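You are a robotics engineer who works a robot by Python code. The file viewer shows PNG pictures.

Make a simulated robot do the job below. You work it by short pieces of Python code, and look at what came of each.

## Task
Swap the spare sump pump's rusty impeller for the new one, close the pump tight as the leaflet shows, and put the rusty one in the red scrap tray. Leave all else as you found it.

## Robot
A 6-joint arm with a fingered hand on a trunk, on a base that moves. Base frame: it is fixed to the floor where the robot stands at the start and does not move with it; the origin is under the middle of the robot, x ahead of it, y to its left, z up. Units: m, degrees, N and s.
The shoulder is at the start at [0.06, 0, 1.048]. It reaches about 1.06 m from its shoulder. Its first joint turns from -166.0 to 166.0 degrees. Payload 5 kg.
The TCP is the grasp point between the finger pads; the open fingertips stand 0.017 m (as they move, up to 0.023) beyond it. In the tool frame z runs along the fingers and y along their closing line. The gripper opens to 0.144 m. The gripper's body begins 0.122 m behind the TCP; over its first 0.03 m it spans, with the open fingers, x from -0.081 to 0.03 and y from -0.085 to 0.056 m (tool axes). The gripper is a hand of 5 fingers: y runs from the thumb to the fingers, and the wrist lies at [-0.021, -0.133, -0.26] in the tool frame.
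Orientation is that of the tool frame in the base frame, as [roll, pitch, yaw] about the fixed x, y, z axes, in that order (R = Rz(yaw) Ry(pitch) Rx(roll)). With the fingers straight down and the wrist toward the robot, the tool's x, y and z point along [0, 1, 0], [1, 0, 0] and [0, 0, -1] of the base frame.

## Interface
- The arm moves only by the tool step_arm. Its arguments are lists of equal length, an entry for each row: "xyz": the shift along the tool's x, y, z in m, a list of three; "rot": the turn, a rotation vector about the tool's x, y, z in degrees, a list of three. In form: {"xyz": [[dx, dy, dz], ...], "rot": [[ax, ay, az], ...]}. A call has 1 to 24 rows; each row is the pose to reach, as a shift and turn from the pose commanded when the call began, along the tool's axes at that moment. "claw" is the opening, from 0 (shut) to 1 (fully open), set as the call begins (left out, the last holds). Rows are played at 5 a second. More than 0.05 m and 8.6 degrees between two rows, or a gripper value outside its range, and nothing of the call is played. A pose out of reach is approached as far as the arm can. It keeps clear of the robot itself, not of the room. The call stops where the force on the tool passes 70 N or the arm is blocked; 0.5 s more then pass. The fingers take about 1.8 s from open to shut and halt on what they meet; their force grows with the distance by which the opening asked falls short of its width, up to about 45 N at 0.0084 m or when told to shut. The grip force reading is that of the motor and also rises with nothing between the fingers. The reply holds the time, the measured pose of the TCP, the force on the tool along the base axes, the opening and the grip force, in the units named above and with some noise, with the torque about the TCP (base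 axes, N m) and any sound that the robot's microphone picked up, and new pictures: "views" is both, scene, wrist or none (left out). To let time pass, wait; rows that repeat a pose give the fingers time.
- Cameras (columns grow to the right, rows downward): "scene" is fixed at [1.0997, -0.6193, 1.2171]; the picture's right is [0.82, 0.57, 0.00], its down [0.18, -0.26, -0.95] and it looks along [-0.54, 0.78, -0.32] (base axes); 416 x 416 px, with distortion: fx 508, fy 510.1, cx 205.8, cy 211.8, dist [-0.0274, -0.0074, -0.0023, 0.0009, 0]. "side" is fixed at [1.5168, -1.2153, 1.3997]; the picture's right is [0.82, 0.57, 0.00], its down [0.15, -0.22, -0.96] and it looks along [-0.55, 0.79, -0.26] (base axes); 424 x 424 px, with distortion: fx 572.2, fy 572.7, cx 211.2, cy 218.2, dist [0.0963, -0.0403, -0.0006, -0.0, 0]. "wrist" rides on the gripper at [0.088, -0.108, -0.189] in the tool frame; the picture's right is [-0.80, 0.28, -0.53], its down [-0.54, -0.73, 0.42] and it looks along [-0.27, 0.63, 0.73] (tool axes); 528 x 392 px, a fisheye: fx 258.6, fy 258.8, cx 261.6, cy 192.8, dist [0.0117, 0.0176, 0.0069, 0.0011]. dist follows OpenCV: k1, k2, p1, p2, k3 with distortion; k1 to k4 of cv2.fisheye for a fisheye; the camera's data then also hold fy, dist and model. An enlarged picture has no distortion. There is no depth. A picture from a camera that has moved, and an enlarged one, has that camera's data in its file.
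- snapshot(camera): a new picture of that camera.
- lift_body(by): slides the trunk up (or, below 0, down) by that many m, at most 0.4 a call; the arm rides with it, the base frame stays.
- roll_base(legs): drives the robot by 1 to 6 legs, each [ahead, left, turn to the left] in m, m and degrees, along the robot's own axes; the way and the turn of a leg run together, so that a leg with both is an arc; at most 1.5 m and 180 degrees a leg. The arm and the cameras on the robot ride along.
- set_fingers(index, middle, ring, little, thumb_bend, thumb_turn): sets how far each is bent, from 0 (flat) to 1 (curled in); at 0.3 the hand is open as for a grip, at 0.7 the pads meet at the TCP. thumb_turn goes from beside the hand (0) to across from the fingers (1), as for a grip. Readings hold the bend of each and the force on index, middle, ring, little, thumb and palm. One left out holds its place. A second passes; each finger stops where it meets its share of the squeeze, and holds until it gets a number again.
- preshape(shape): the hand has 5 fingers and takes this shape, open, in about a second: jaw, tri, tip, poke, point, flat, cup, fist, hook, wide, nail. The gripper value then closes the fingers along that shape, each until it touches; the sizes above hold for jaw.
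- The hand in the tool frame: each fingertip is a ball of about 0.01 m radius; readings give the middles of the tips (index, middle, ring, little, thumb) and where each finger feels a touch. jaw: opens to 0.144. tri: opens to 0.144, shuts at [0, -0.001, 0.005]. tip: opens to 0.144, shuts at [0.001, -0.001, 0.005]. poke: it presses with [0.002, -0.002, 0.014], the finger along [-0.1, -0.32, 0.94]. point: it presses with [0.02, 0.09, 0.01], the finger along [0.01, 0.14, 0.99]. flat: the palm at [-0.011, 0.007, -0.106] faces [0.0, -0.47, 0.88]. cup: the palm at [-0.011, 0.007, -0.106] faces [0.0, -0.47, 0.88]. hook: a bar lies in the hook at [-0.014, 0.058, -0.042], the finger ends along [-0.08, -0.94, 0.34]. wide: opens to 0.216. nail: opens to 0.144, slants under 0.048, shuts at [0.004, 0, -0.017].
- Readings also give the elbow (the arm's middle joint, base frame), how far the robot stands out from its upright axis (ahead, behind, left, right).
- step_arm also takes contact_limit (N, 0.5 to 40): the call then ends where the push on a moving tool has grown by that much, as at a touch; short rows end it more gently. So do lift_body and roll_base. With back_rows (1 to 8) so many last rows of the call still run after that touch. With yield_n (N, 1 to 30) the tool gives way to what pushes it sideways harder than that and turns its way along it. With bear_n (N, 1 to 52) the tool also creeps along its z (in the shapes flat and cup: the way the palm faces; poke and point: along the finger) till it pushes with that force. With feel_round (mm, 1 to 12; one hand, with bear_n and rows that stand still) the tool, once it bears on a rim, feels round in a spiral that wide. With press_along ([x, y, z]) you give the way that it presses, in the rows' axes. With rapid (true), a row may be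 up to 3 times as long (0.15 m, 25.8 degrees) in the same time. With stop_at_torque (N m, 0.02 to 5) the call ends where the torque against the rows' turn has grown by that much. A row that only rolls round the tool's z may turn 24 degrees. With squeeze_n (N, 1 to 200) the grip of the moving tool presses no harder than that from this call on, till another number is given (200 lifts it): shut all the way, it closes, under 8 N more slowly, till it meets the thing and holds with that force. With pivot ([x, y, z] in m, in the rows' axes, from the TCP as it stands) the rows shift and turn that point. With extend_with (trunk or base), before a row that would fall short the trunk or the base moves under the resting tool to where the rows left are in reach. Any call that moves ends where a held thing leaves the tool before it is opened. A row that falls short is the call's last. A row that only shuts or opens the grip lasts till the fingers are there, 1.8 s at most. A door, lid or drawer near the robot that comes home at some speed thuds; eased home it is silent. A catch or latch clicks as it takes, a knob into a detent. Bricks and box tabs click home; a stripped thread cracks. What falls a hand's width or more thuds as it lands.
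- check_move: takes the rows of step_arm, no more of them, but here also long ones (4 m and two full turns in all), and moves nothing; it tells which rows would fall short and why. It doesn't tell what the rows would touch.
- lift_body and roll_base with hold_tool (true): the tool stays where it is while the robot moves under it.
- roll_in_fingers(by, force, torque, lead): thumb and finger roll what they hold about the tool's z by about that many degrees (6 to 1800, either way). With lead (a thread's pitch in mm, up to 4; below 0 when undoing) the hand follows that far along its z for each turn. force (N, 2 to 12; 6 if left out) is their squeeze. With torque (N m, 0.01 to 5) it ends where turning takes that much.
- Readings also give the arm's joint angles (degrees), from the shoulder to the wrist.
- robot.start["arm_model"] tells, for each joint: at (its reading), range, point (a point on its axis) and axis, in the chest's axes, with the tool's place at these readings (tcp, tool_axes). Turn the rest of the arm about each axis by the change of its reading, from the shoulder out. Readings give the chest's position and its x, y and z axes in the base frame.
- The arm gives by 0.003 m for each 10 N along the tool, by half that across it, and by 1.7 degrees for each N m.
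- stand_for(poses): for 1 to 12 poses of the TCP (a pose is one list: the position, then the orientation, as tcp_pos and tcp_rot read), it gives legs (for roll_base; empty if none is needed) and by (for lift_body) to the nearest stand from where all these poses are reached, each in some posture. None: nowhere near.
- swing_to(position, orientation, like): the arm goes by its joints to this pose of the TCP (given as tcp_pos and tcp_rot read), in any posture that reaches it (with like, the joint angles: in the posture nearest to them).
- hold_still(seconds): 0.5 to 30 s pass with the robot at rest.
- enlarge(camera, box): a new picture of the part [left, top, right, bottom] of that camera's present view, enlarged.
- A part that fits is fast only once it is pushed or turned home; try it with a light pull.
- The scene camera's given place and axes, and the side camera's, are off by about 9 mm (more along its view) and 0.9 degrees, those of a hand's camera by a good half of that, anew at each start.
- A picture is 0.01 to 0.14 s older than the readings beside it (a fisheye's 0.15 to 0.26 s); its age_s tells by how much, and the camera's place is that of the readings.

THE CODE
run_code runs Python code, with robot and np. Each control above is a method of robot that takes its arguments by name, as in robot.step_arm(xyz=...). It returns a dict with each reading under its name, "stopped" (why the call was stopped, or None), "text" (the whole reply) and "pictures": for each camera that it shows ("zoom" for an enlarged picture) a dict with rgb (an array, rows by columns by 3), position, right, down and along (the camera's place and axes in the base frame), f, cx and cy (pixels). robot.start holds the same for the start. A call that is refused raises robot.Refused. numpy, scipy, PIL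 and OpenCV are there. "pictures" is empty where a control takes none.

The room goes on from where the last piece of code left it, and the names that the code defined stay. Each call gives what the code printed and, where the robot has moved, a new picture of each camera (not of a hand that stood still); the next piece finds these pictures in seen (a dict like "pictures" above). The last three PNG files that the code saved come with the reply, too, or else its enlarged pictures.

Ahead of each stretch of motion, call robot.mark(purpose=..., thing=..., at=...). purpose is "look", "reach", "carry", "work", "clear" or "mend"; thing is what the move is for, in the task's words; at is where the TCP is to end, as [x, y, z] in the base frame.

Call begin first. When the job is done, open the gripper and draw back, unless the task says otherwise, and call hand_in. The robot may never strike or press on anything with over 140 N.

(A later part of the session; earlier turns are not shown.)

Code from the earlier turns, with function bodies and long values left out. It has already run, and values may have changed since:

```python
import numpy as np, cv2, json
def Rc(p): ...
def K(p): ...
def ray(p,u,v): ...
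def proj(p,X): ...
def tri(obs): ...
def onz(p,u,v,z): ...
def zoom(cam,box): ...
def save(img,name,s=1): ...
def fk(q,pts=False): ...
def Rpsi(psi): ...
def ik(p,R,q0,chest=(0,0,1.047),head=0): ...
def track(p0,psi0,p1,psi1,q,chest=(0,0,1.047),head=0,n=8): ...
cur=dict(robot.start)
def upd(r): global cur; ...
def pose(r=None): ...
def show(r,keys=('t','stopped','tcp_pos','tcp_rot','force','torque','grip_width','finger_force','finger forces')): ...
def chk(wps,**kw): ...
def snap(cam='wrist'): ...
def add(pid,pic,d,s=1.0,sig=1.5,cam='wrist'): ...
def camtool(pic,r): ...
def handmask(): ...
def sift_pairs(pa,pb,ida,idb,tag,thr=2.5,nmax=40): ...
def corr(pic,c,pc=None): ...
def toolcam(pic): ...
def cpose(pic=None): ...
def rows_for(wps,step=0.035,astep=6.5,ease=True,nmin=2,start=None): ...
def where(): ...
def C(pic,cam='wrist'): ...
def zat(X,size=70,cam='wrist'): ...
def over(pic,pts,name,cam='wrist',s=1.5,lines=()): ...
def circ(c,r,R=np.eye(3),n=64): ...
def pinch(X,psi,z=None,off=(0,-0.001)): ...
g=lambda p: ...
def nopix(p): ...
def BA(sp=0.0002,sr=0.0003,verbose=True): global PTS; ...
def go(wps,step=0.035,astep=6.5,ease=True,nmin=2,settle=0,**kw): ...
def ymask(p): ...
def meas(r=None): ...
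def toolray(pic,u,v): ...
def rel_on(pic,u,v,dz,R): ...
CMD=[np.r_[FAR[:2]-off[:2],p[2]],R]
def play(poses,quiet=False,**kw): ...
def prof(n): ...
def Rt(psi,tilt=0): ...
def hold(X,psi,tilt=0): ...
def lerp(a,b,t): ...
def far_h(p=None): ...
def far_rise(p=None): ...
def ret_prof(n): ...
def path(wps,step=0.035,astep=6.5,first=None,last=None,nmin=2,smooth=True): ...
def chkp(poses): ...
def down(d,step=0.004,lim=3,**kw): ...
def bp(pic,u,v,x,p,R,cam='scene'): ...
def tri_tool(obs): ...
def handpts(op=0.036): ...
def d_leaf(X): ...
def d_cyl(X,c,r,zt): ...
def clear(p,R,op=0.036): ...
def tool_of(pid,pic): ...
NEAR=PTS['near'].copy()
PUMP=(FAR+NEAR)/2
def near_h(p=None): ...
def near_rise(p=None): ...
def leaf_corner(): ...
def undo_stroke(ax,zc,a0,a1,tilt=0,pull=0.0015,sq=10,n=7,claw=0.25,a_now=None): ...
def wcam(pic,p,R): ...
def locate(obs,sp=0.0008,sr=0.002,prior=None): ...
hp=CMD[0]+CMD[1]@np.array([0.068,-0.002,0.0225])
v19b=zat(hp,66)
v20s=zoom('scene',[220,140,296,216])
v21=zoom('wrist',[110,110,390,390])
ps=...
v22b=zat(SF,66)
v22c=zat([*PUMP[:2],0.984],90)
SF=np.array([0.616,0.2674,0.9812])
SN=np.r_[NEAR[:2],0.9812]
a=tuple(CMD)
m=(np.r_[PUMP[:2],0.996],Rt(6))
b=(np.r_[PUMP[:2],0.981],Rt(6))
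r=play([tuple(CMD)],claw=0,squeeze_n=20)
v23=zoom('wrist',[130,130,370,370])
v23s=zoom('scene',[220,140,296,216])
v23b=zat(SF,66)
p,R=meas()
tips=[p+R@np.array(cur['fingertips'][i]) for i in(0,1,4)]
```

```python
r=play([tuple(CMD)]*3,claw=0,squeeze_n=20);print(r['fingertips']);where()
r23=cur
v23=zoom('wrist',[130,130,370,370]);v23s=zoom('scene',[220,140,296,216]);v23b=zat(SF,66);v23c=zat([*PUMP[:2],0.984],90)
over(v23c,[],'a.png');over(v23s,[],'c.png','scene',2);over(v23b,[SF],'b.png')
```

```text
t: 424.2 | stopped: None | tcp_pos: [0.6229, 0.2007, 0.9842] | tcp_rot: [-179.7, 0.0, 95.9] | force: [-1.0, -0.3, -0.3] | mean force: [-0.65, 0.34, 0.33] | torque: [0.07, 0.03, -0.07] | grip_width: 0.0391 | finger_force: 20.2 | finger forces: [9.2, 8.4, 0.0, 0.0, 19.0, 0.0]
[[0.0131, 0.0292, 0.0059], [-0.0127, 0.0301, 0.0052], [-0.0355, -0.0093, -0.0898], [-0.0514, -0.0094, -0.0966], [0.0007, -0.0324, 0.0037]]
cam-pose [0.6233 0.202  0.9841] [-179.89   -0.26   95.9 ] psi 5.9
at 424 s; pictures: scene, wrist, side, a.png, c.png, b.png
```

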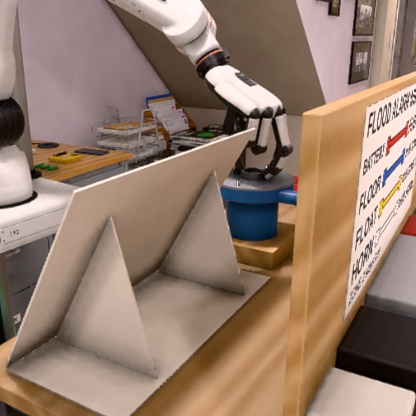

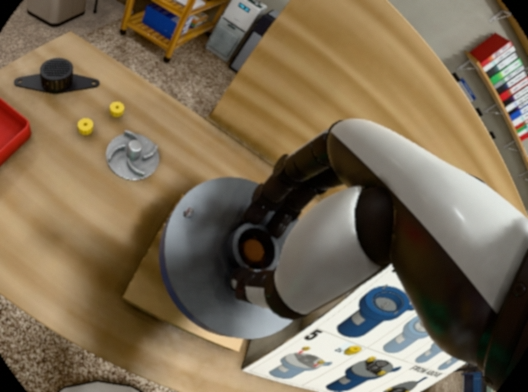

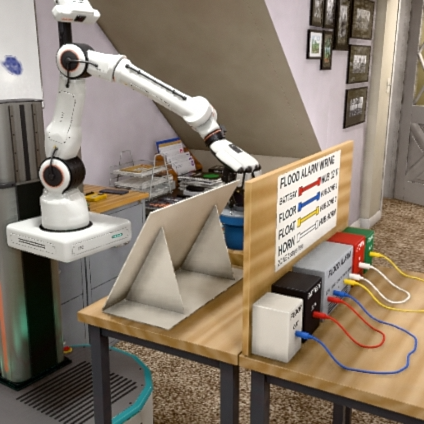

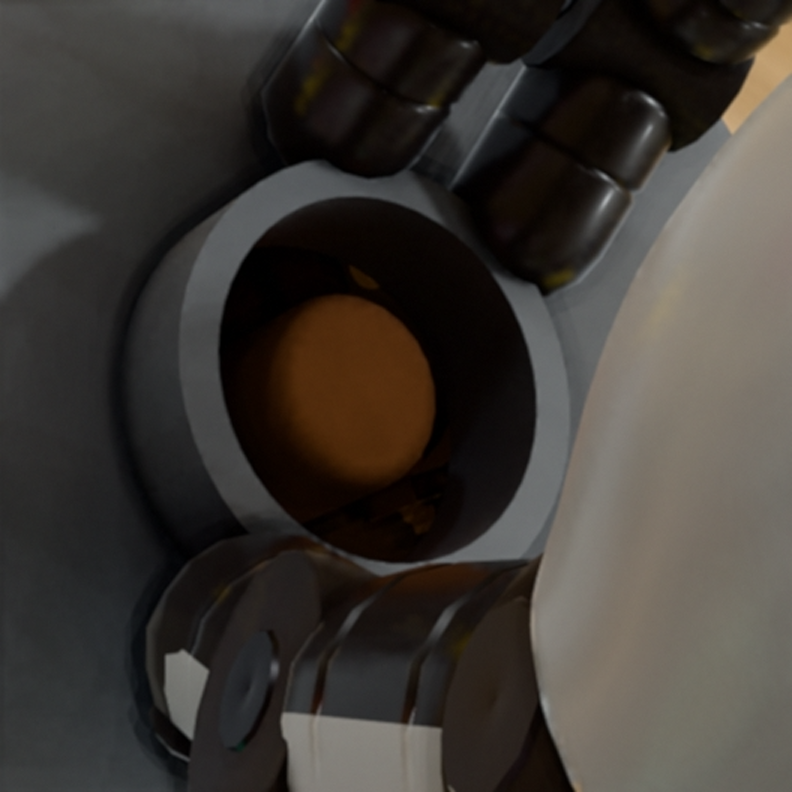

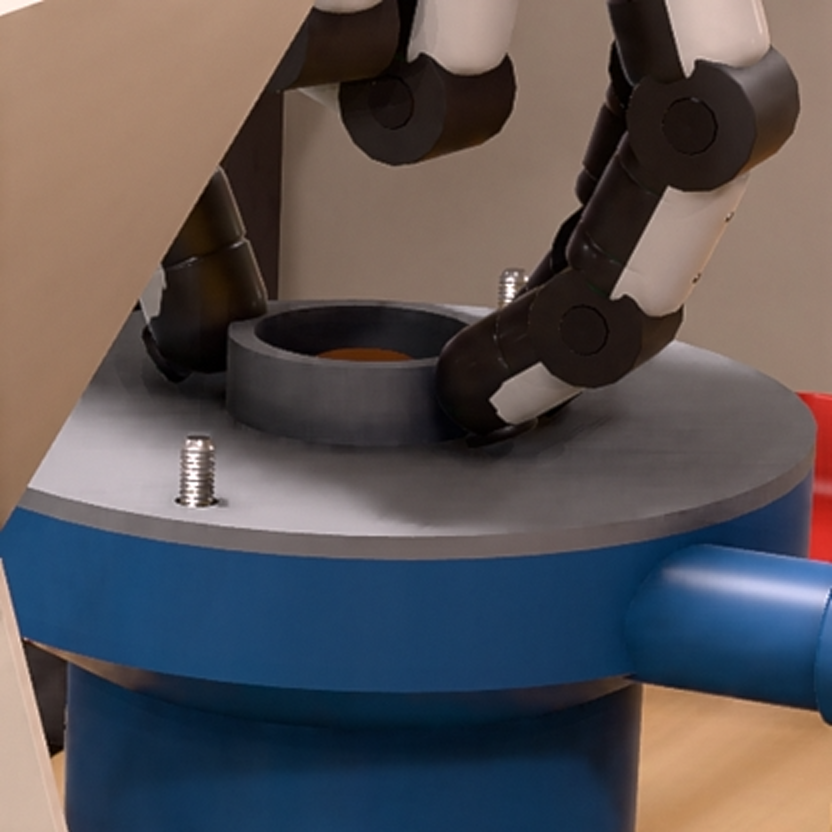

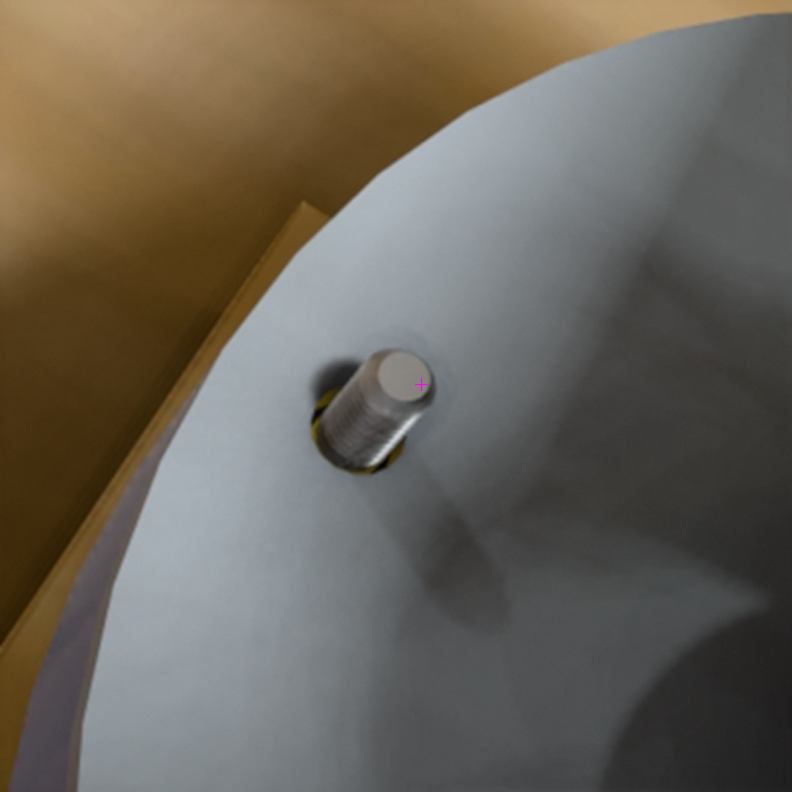

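```python
COV_pick=(meas()[0],meas()[1],CMD[0].copy())
robot.mark(purpose='carry',thing='pump cover',at=[0.555,0.4,0.84])
p,R=CMD[0].copy(),CMD[1]
r=play([(p+[0,0,z],R) for z in(0.004,0.009,0.014,0.018)],contact_limit=15);print(r['fingertips'],r['text'][-200:])
v24s=zoom('scene',[215,130,305,220]);v24b=zat(SF+[0,0,0.003],66)
over(v24s,[],'c.png','scene',2);over(v24b,[SF],'b.png')
```

```text
t: 425.6 | stopped: None | tcp_pos: [0.623, 0.2005, 1.0043] | tcp_rot: [-179.7, 0.0, 96.0] | force: [0.4, -0.1, -5.5] | mean force: None | torque: [0.0, 0.01, 0.01] | grip_width: 0.0383 | finger_force: 20.2 | finger forces: [8.6, 9.3, 0.0, 0.0, 17.4, 0.1]
[[0.0138, 0.0275, 0.0059], [-0.0127, 0.0301, 0.0052], [-0.0341, -0.0061, -0.0929], [-0.0522, -0.0077, -0.1003], [0.0004, -0.0325, 0.0037]] bot x, y, heading: [0.0001, 0.0023, -0.1]
stands out: [0.709, 0.319, 0.319, 0.319]
chest position: [0.0012, 0.001, 1.0473]
chest axes: [[1.0, 0.0, -0.0011], [0.0, 1.0, -0.0009], [0.0011, 0.0009, 1.0]]
at 426 s; pictures: scene, wrist, side, c.png, b.png
```

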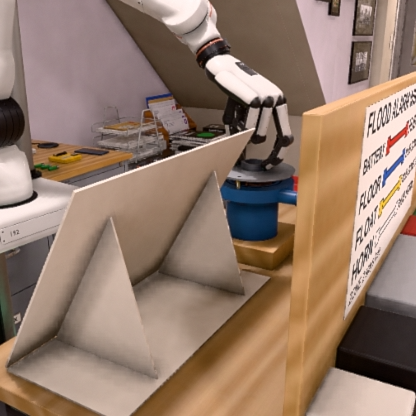

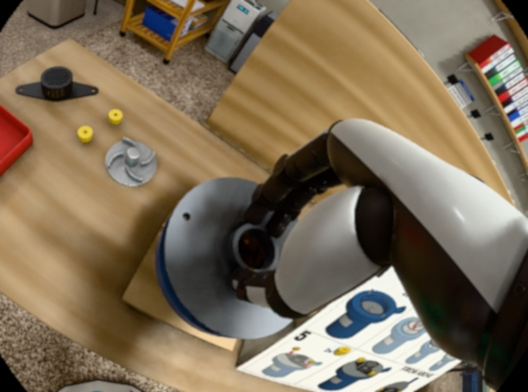

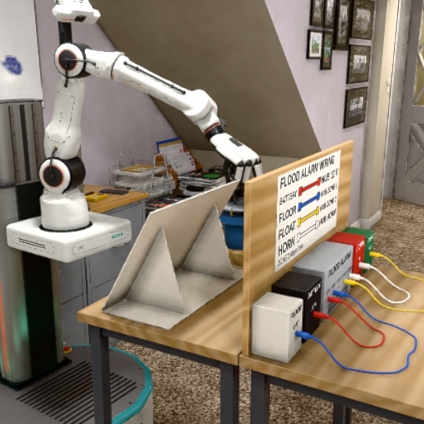

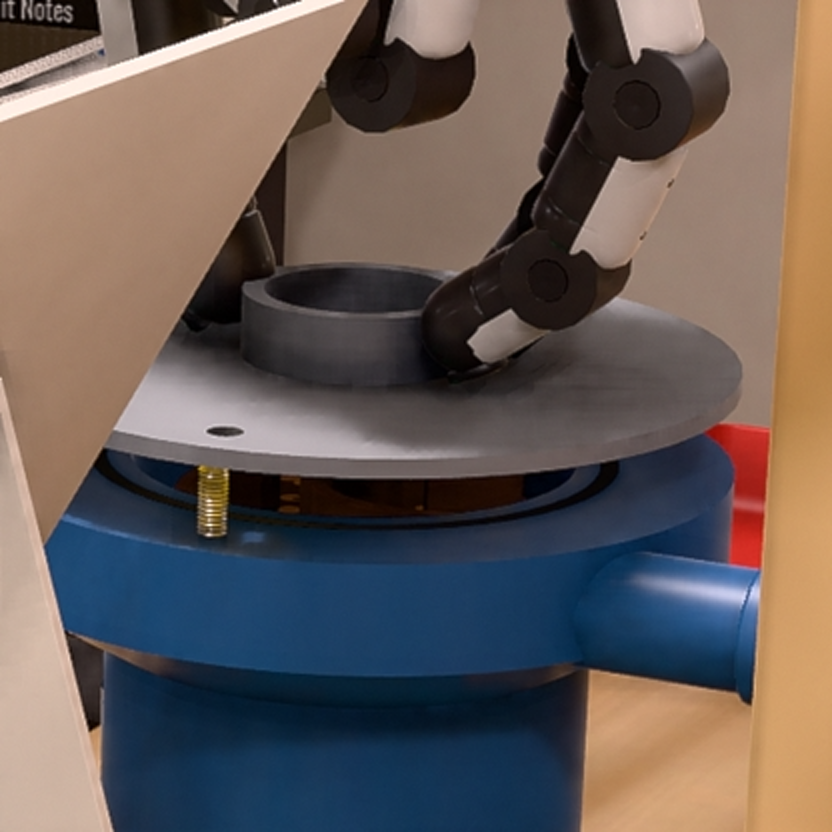

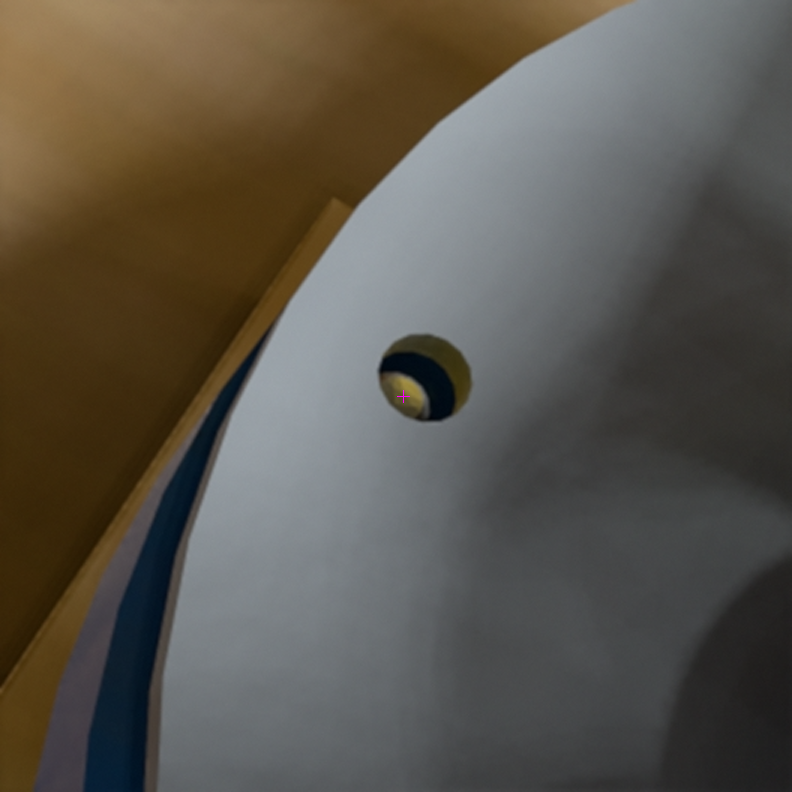

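```python
CP=np.array([0.556,0.400])
p,R=CMD[0].copy(),CMD[1]
ps=path([(p+[0,0,0.025],R,0.015),(np.array([0.585,0.33,1.03]),Rt(12)),(np.array([0.56,0.395,0.99]),Rt(16)),(np.r_[CP,0.90],Rt(16)),(np.r_[CP,0.853],Rt(16),0.022)],step=0.03)
chkp(ps)
r=play(ps);print(meas()[0]-CMD[0])
r=down(0.021,step=0.0035,lim=5);where();print(r['fingertips'],CMD[0])
v25=zoom('wrist',[110,110,390,390]);over(v25,[],'a.png')
v25s=zoom('scene',[220,140,296,216]);over(v25s,[],'c.png','scene',2)
```

```text
every row is in reach
t: 429.6 | stopped: None | tcp_pos: [0.5567, 0.4005, 0.8519] | tcp_rot: [-179.9, -0.1, 106.1] | force: [0.3, -0.5, -5.2] | mean force: None | torque: [0.03, 0.0, 0.01] | grip_width: 0.0385 | finger_force: 19.7 | finger forces: [10.4, 8.3, 0.0, 0.1, 17.9, 0.0]
[ 0.001   0.0007 -0.0009]
t: 431.2 | stopped: stopped in row 6: the force on the tool changed by as much as was asked; the commanded pose now lies on the row's line, as far along as the tool got | tcp_pos: [0.5555, 0.4008, 0.8423] | tcp_rot: [-179.8, 0.0, 106.1] | force: [0.1, 0.0, -3.3] | mean force: None | torque: [-0.07, 0.09, 0.0] | grip_width: 0.0386 | finger_force: 19.6 | finger forces: [9.7, 9.0, 0.0, 0.0, 17.9, 0.0]
cam-pose [0.5569 0.4018 0.842 ] [-179.81   -0.12  106.04] psi 16.04
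[[0.0122, 0.0287, 0.0043], [-0.0123, 0.0282, 0.0055], [-0.0341, -0.0061, -0.0929], [-0.0522, -0.0077, -0.1003], [0.0012, -0.0318, 0.0042]] [0.5562 0.4013 0.8421]
at 431 s; pictures: scene, wrist, side, a.png, c.png
```

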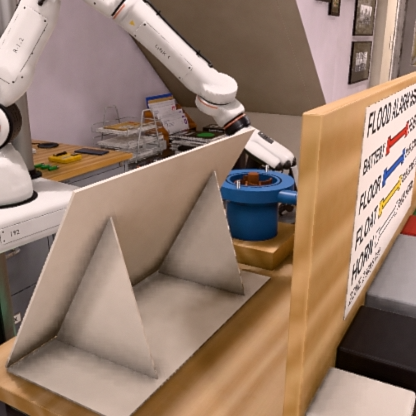

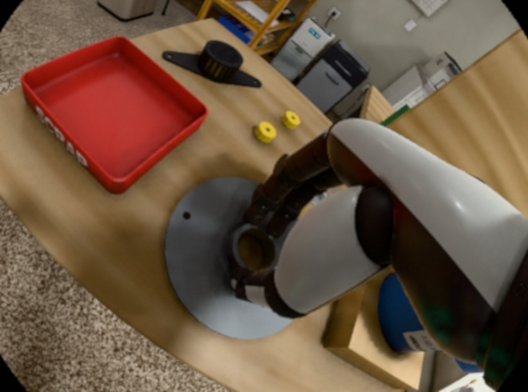

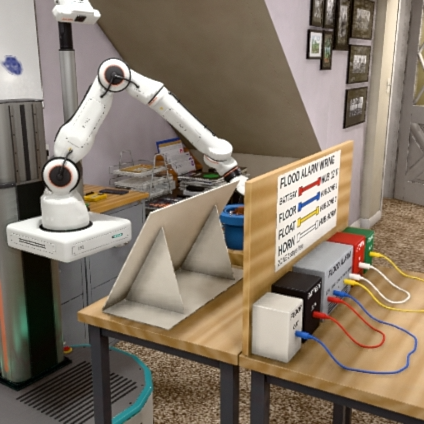

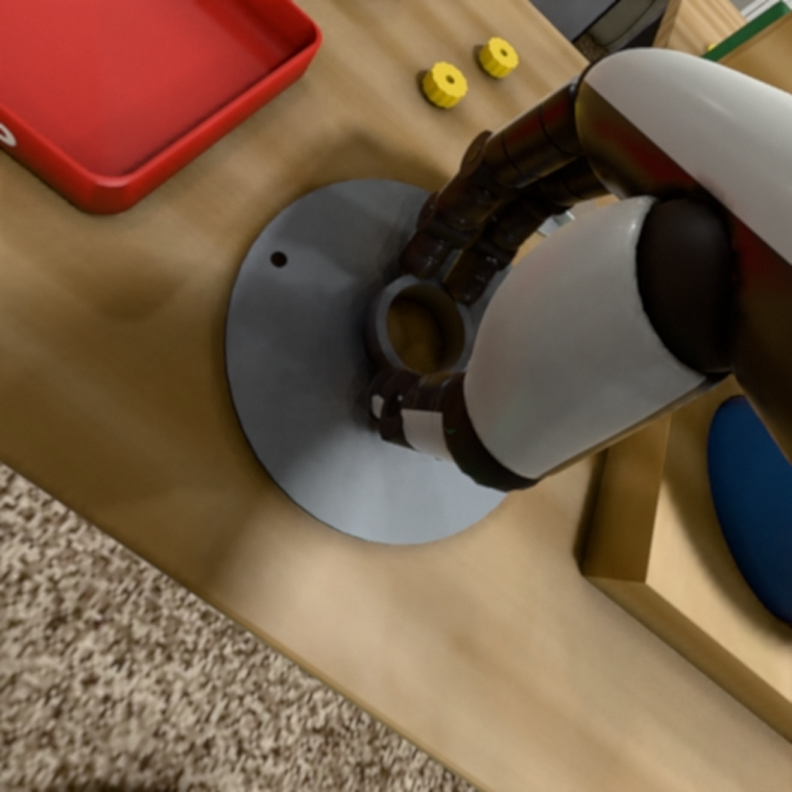

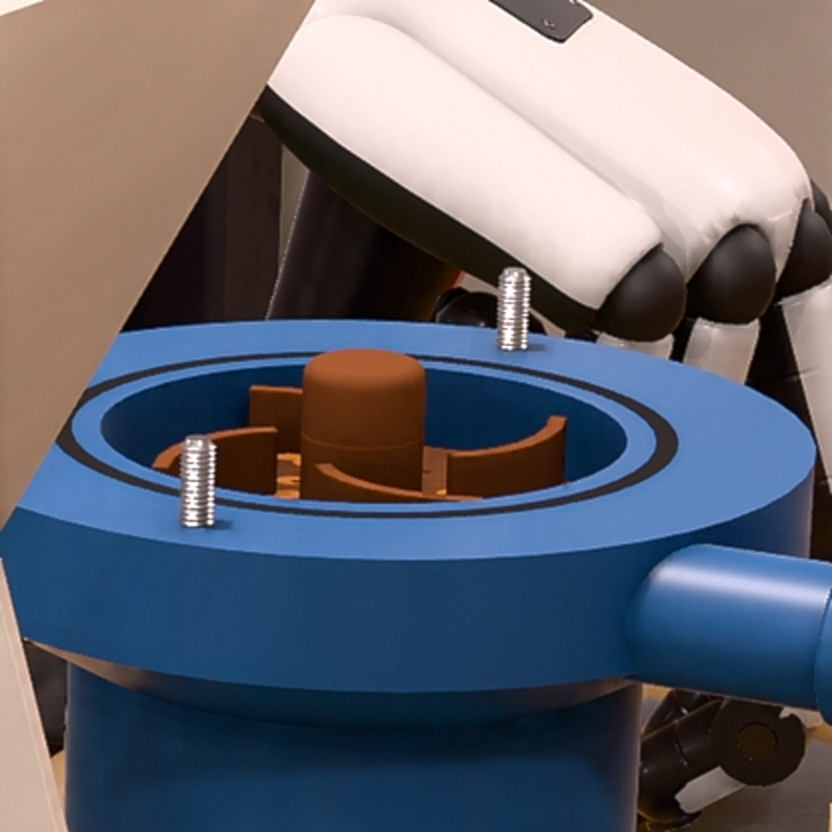

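```python
p,R=CMD[0].copy(),CMD[1]
r=play([(p-[0,0,0.001],R),(p-[0,0,0.0018],R)])
COV_pose=(CMD[0].copy(),CMD[1].copy())
robot.mark(purpose='clear',thing='pump cover',at=[0.556,0.4,0.9])
p,R=CMD[0].copy(),CMD[1]
r=play([(p,R),(p+[0,0,0.003],R),(p+[0,0,0.018],R),(p+[0,0,0.045],R),(p+[0,0,0.07],R),(p+[0,0,0.082],R)],claw=0.44)
robot.mark(purpose='reach',thing='rusty impeller',at=[0.623,0.2,0.981])
r=upd(robot.preshape(shape='tip'))
v26=zoom('wrist',[110,110,390,390]);V26=snap();r26=cur
ps=path([(np.array([0.565,0.385,1.01]),Rt(16)),(np.array([0.605,0.27,1.055]),Rt(14)),(np.r_[PUMP[:2],1.035],Rt(12)),(np.r_[PUMP[:2],1.008],Rt(12),0.015)])
chkp(ps)
r=play(ps+[ps[-1]]*2,claw=0.27);print(r['fingertips']);where()
v27=zat([*PUMP[:2],0.96],140);v27b=zat(SF,66);v27s=zoom('scene',[220,140,296,216])
over(v26,[],'b.png');over(v27b,[SF],'c.png');over(v27,[[*PUMP[:2],0.980]],'a.png',lines=[circ([*PUMP[:2],0.9666],0.046)]);print(CMD[0],meas()[0])
```

```text
t: 431.8 | stopped: None | tcp_pos: [0.5558, 0.4005, 0.842] | tcp_rot: [-179.9, -0.1, 106.1] | force: [0.4, 1.0, -1.0] | mean force: None | torque: [-0.05, 0.0, -0.03] | grip_width: 0.0389 | finger_force: 20.0 | finger forces: [10.5, 10.0, 0.0, 0.0, 18.9, 0.0]
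t: 434.9 | stopped: None | tcp_pos: [0.5559, 0.4004, 0.9237] | tcp_rot: [-180.0, 0.0, 106.1] | force: [0.0, -0.3, -0.3] | mean force: None | torque: [0.0, 0.0, 0.0] | grip_width: 0.062 | finger_force: 0.0 | finger forces: [0.1, 0.0, 0.0, 0.0, 0.0, 0.0]
every row is in reach
t: 439.0 | stopped: None | tcp_pos: [0.6213, 0.1991, 1.0076] | tcp_rot: [179.7, 0.0, 101.9] | force: [0.3, 0.1, -0.3] | mean force: [-0.11, -0.24, -0.59] | torque: [0.0, 0.02, 0.03] | grip_width: 0.0404 | finger_force: 0.1 | finger forces: [0.1, 0.0, 0.0, 0.0, 0.1, 0.1]
[[0.0002, 0.0285, 0.0049], [-0.0122, -0.005, -0.0669], [-0.0351, -0.01, -0.0775], [-0.0518, -0.0105, -0.0884], [0.0012, -0.0308, 0.0042]]
cam-pose [0.6208 0.1988 1.0088] [179.62  -0.05 101.93] psi 11.93
[0.623 0.2   1.008] [0.621  0.1989 1.0082]
at 439 s; pictures: scene, wrist, side, b.png, c.png, a.png
```

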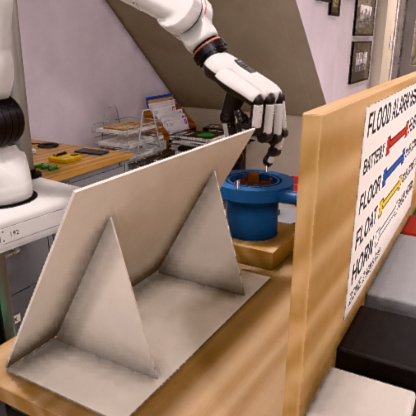

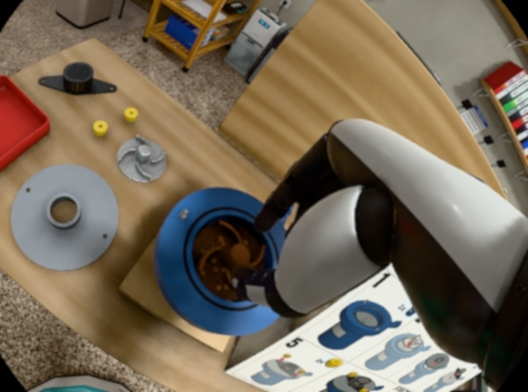

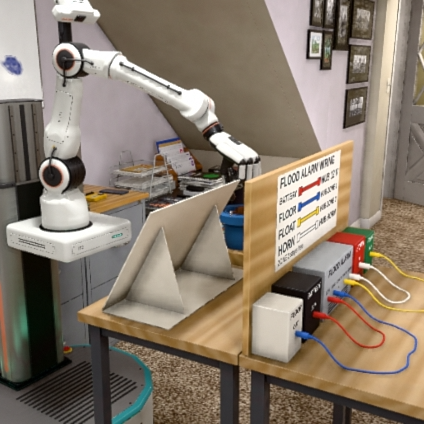

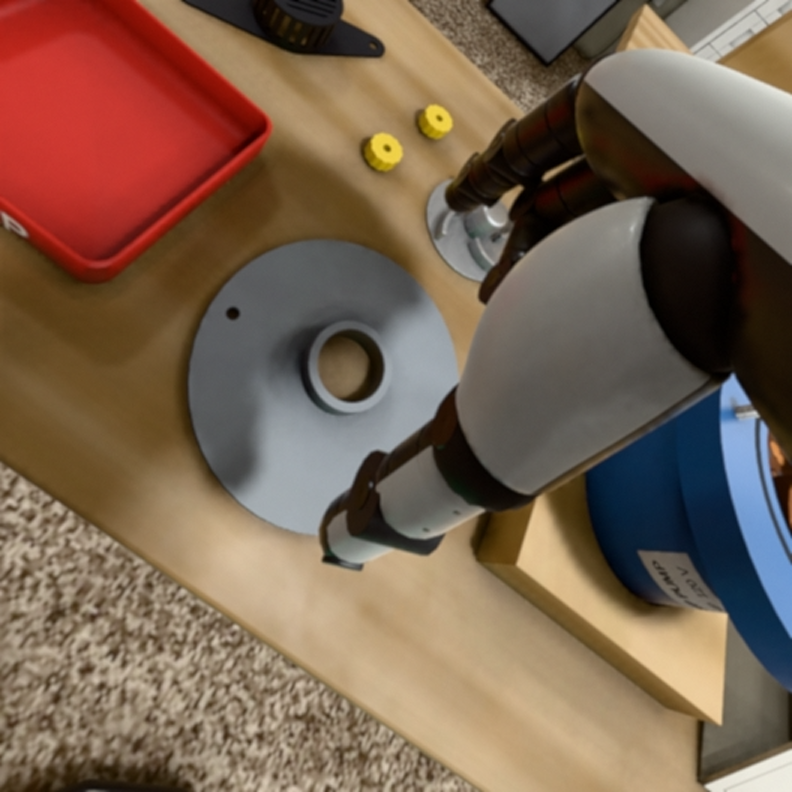

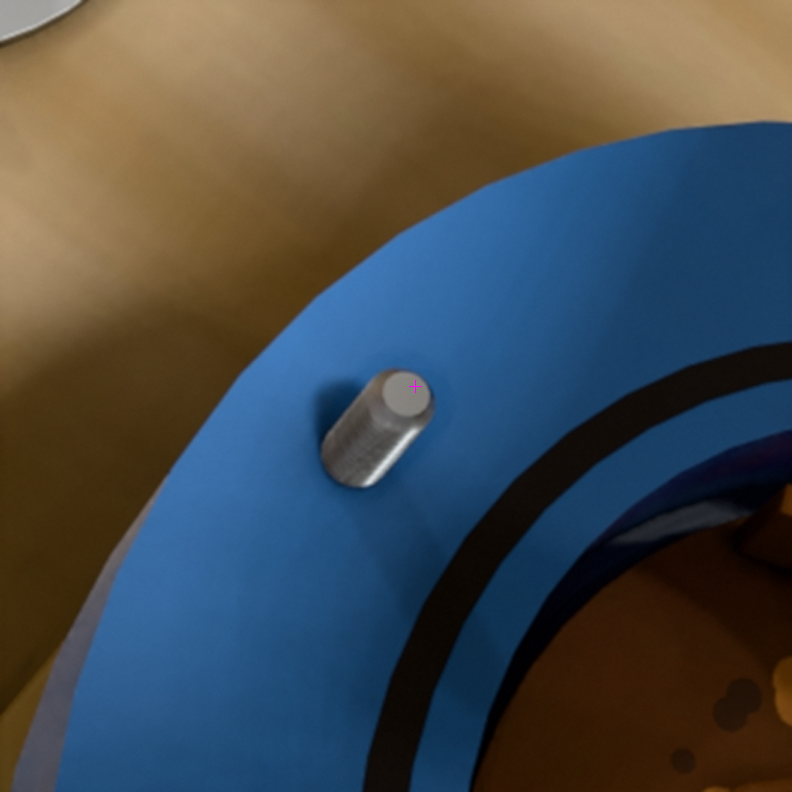

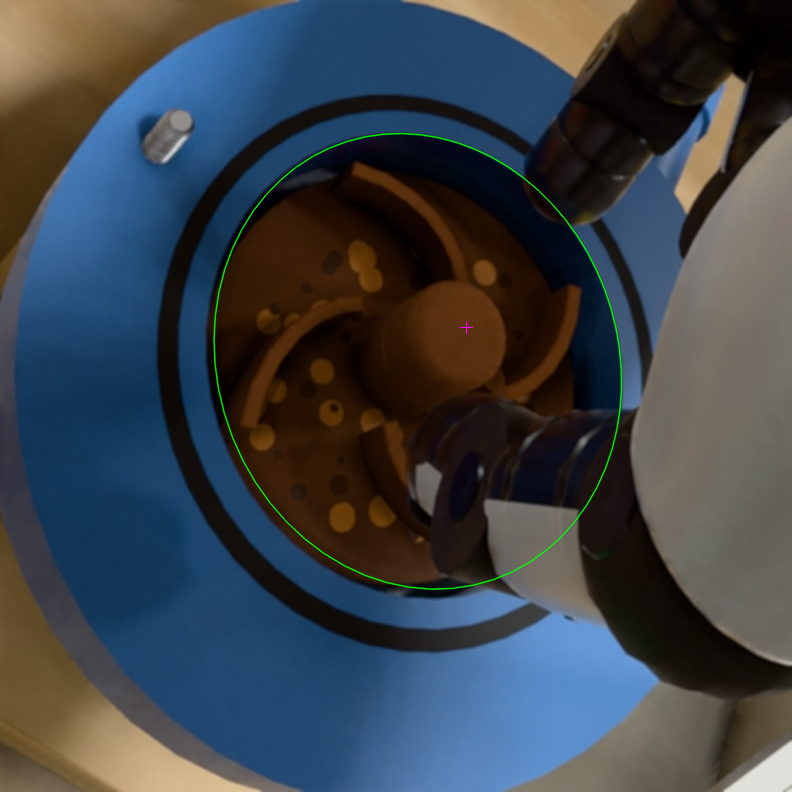

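```python
p,R=locate([(v27b,SF,406,393,1),(v27,[*PUMP[:2],0.9793],458,332,2)])
print(p);CMD[0],CMD[1]=p,R;q=wcam(v27,p,R)
X,e=tri([(q,573/1.5,288/1.5),(C(v25s,'scene'),558/2,418/2)]);print(X,e)
zv=X[2]
for u,v in((357,164),(573,288),(249,427)):
    Y=onz(q,u/1.5,v/1.5,zv)-np.r_[PUMP[:2],0];print(Y,np.hypot(*Y[:2]),np.degrees(np.arctan2(Y[1],Y[0])))
for k in 'ABD':
    Y=PTS[k]-PTS['hub'];print(k,Y,np.hypot(*Y[:2]),np.degrees(np.arctan2(Y[1],Y[0])))
v27t=zoom('wrist',[0,130,190,320])
a=tuple(CMD);m=hold([*PUMP[:2],0.988],12);b=hold([*PUMP[:2],0.9748],12)
r=play([lerp(a,m,.33),lerp(a,m,.66),m]+[lerp(m,b,t) for t in np.linspace(0,1,4)[1:]],contact_limit=3);where()
if not r['stopped']:
    r=play([tuple(CMD)]*3,claw=0,squeeze_n=15);print(r['fingertips']);where()
v28=zat([*PUMP[:2],0.96],140);v28s=zoom('scene',[220,140,296,216])
over(v28,[[*PUMP[:2],0.9793]],'a.png');over(v28s,[],'c.png','scene',2)
```

```text
locate dp [ 0.0008 -0.0002  0.0006] dr [-0.   -0.01  0.  ] res [-0.1 -0.   1.1 -0.3]
[0.6218 0.1987 1.0088]
[0.6596 0.1864 0.9744] [0.0081, 0.0081]
[0.0153 0.0364 0.9744] 0.0394529709021452 67.13696392519948
[ 0.0284 -0.0168  0.9744] 0.032969956033463074 -30.623494999062085
[-0.0392  0.0214  0.9744] 0.044635983760899084 151.3914316204733
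A [ 0.0185  0.0368 -0.0148] 0.04119106468281905 63.27428929671908
B [ 0.0376 -0.0174 -0.0155] 0.041409447260179276 -24.86617918477263
D [-0.0358  0.0184 -0.0168] 0.040234062604666554 152.73619063082154
t: 440.8 | stopped: None | tcp_pos: [0.6238, 0.1997, 0.9789] | tcp_rot: [179.9, 0.1, 101.9] | force: [-0.2, -0.3, 0.2] | mean force: None | torque: [0.01, -0.05, 0.02] | grip_width: 0.0404 | finger_force: 0.0 | finger forces: [0.1, 0.0, 0.1, 0.0, 0.1, 0.0]
cam-pose [0.624  0.1991 0.9791] [179.87   0.13 101.81] psi 11.81
t: 443.1 | stopped: None | tcp_pos: [0.6236, 0.1999, 0.9792] | tcp_rot: [179.9, 0.1, 101.9] | force: [-1.2, 0.1, 0.4] | mean force: [-0.47, -0.24, 0.11] | torque: [-0.01, 0.0, -0.01] | grip_width: 0.0227 | finger_force: 7.1 | finger forces: [3.7, 0.0, 0.0, 0.0, 5.3, 0.1]
[[0.0015, 0.0179, 0.0043], [-0.0119, -0.005, -0.0793], [-0.0346, -0.0095, -0.0902], [-0.0526, -0.0096, -0.0981], [0.0002, -0.0197, 0.0039]]
cam-pose [0.6237 0.1993 0.9793] [179.83   0.14 101.82] psi 11.82
at 443 s; pictures: scene, wrist, side, a.png, c.png
```

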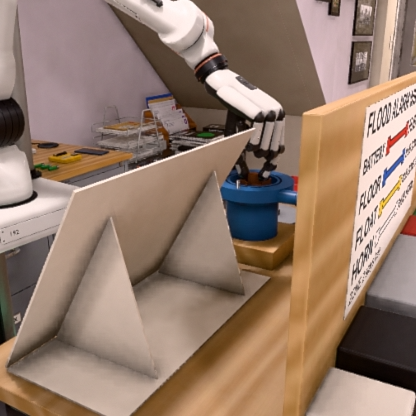

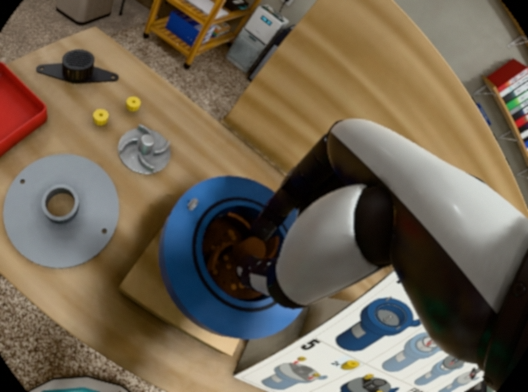

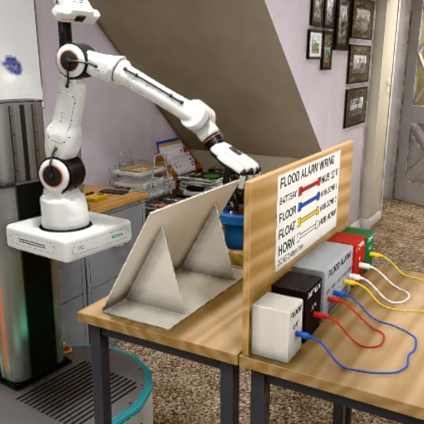

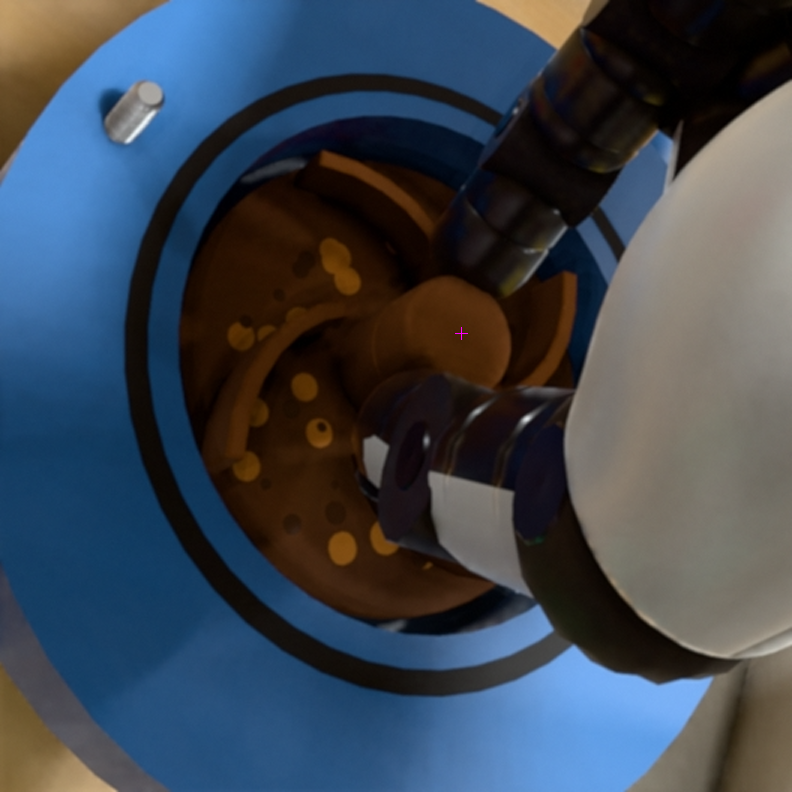

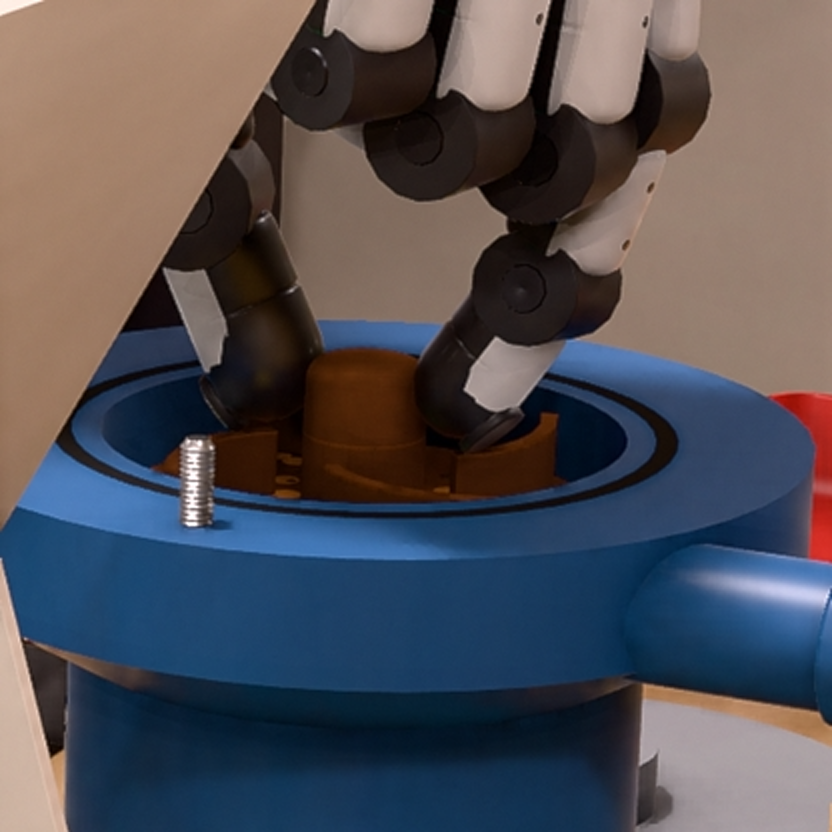

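```python
IMP_pick=(meas()[0],meas()[1],CMD[0].copy())
robot.mark(purpose='carry',thing='rusty impeller',at=[0.555,0.59,0.86])
p,R=CMD[0].copy(),CMD[1]
r=play([(p+[0,0,z],R) for z in(0,0,0.003,0.008,0.013,0.018,0.023,0.028)],contact_limit=12);print(r['fingertips'])
v29s=zoom('scene',[220,135,296,211]);v29=zat([*PUMP[:2],0.975],140)
over(v29s,[],'c.png','scene',2);over(v29,[],'a.png')
```

```text
t: 445.7 | stopped: None | tcp_pos: [0.6245, 0.2004, 1.0066] | tcp_rot: [179.9, 0.1, 101.9] | force: [1.2, 0.1, -2.6] | mean force: None | torque: [-0.03, 0.0, -0.01] | grip_width: 0.0207 | finger_force: 14.6 | finger forces: [11.5, 0.0, 0.1, 0.0, 11.4, 0.0]
[[0.0018, 0.0192, 0.0043], [-0.0117, -0.0028, -0.0841], [-0.0356, -0.0059, -0.093], [-0.0533, -0.0081, -0.1009], [0.0002, -0.0175, 0.0045]]
at 446 s; pictures: scene, wrist, side, c.png, a.png
```

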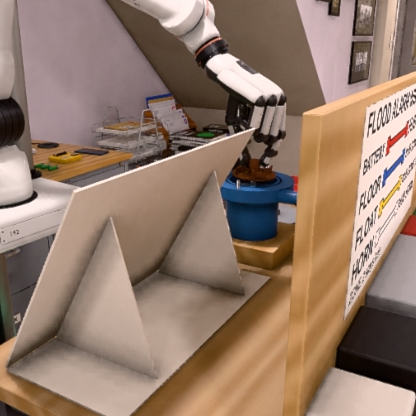

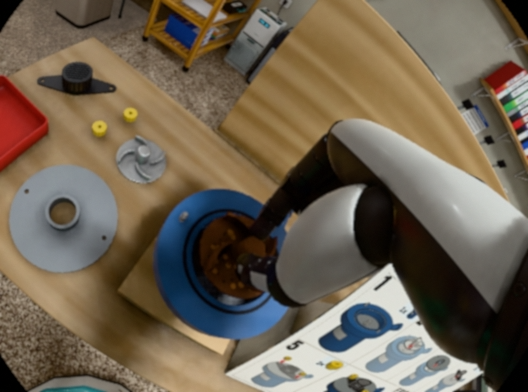

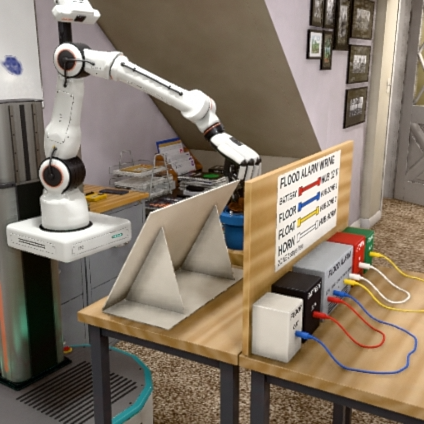

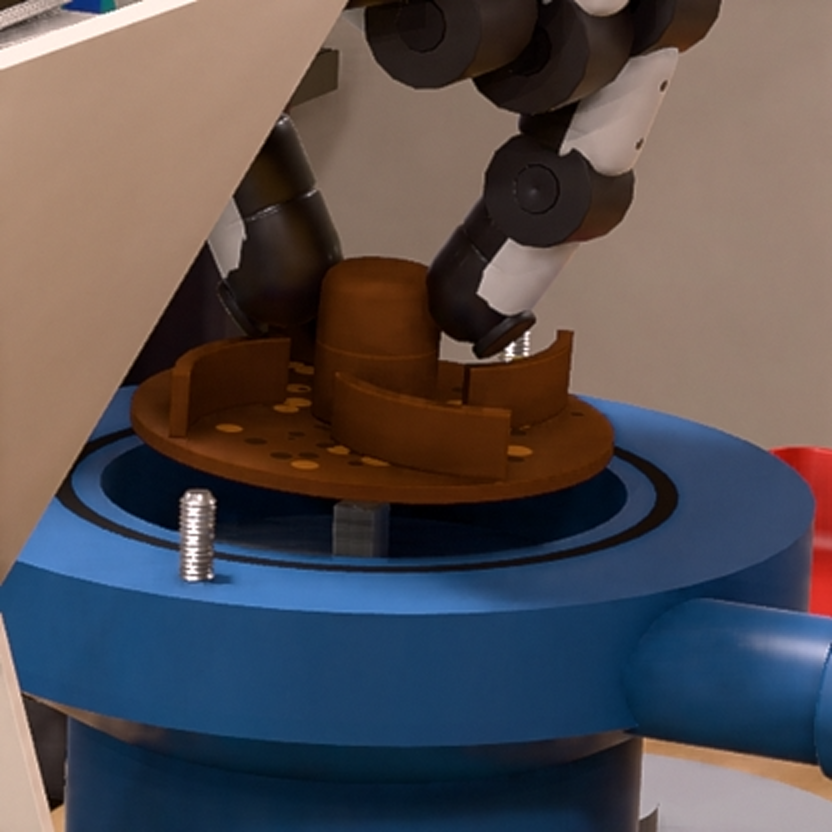

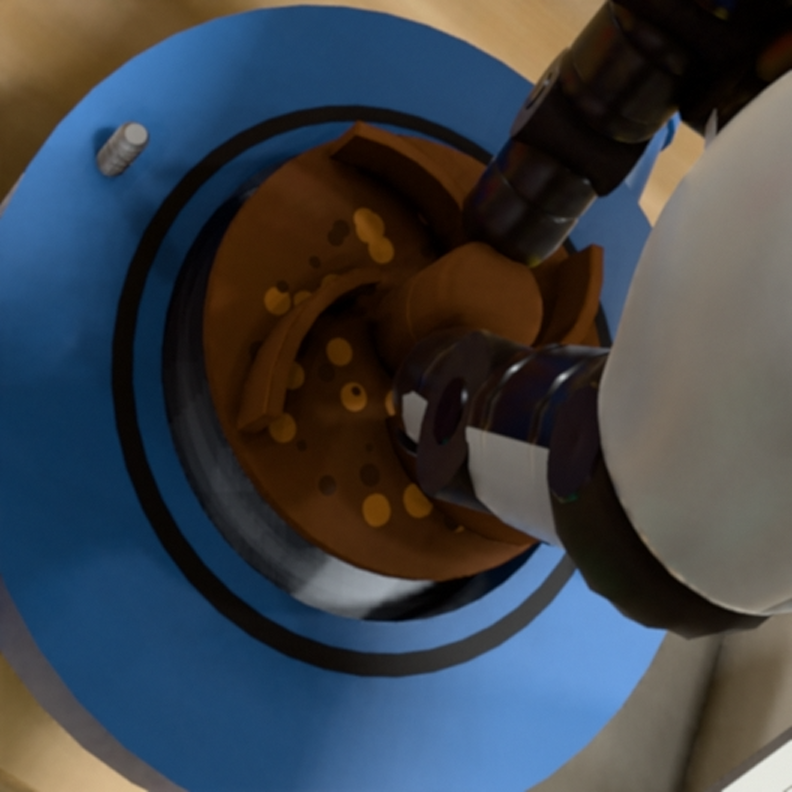

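```python
p,R=CMD[0].copy(),CMD[1]
ps=path([(np.array([0.627,0.20,1.045]),Rt(13),0.02),(np.array([0.632,0.205,1.075]),Rt(14),0.02)])
r=play(ps+[ps[-1]]*2);where()
v30=zat([*PUMP[:2],0.96],66);v30w=zat([*PUMP[:2],0.96],130);v30b=zat(SF,66);v30s=zoom('scene',[220,145,290,215]);r30=cur
over(v30,[[*PUMP[:2],0.965]],'a.png');over(v30w,[SF,SN],'b.png');over(v30s,[[*PUMP[:2],0.965]],'c.png','scene',2)
```

```text
t: 447.4 | stopped: None | tcp_pos: [0.6318, 0.2045, 1.0741] | tcp_rot: [-179.9, -0.1, 103.9] | force: [0.4, -0.1, -2.7] | mean force: [-0.5, 0.17, -1.72] | torque: [0.03, 0.01, 0.0] | grip_width: 0.0207 | finger_force: 14.6 | finger forces: [11.5, 0.0, 0.0, 0.0, 11.4, 0.0]
cam-pose [0.632  0.2054 1.0735] [-179.97   -0.07  103.87] psi 13.87
at 447 s; pictures: scene, wrist, side, a.png, b.png, c.png
```

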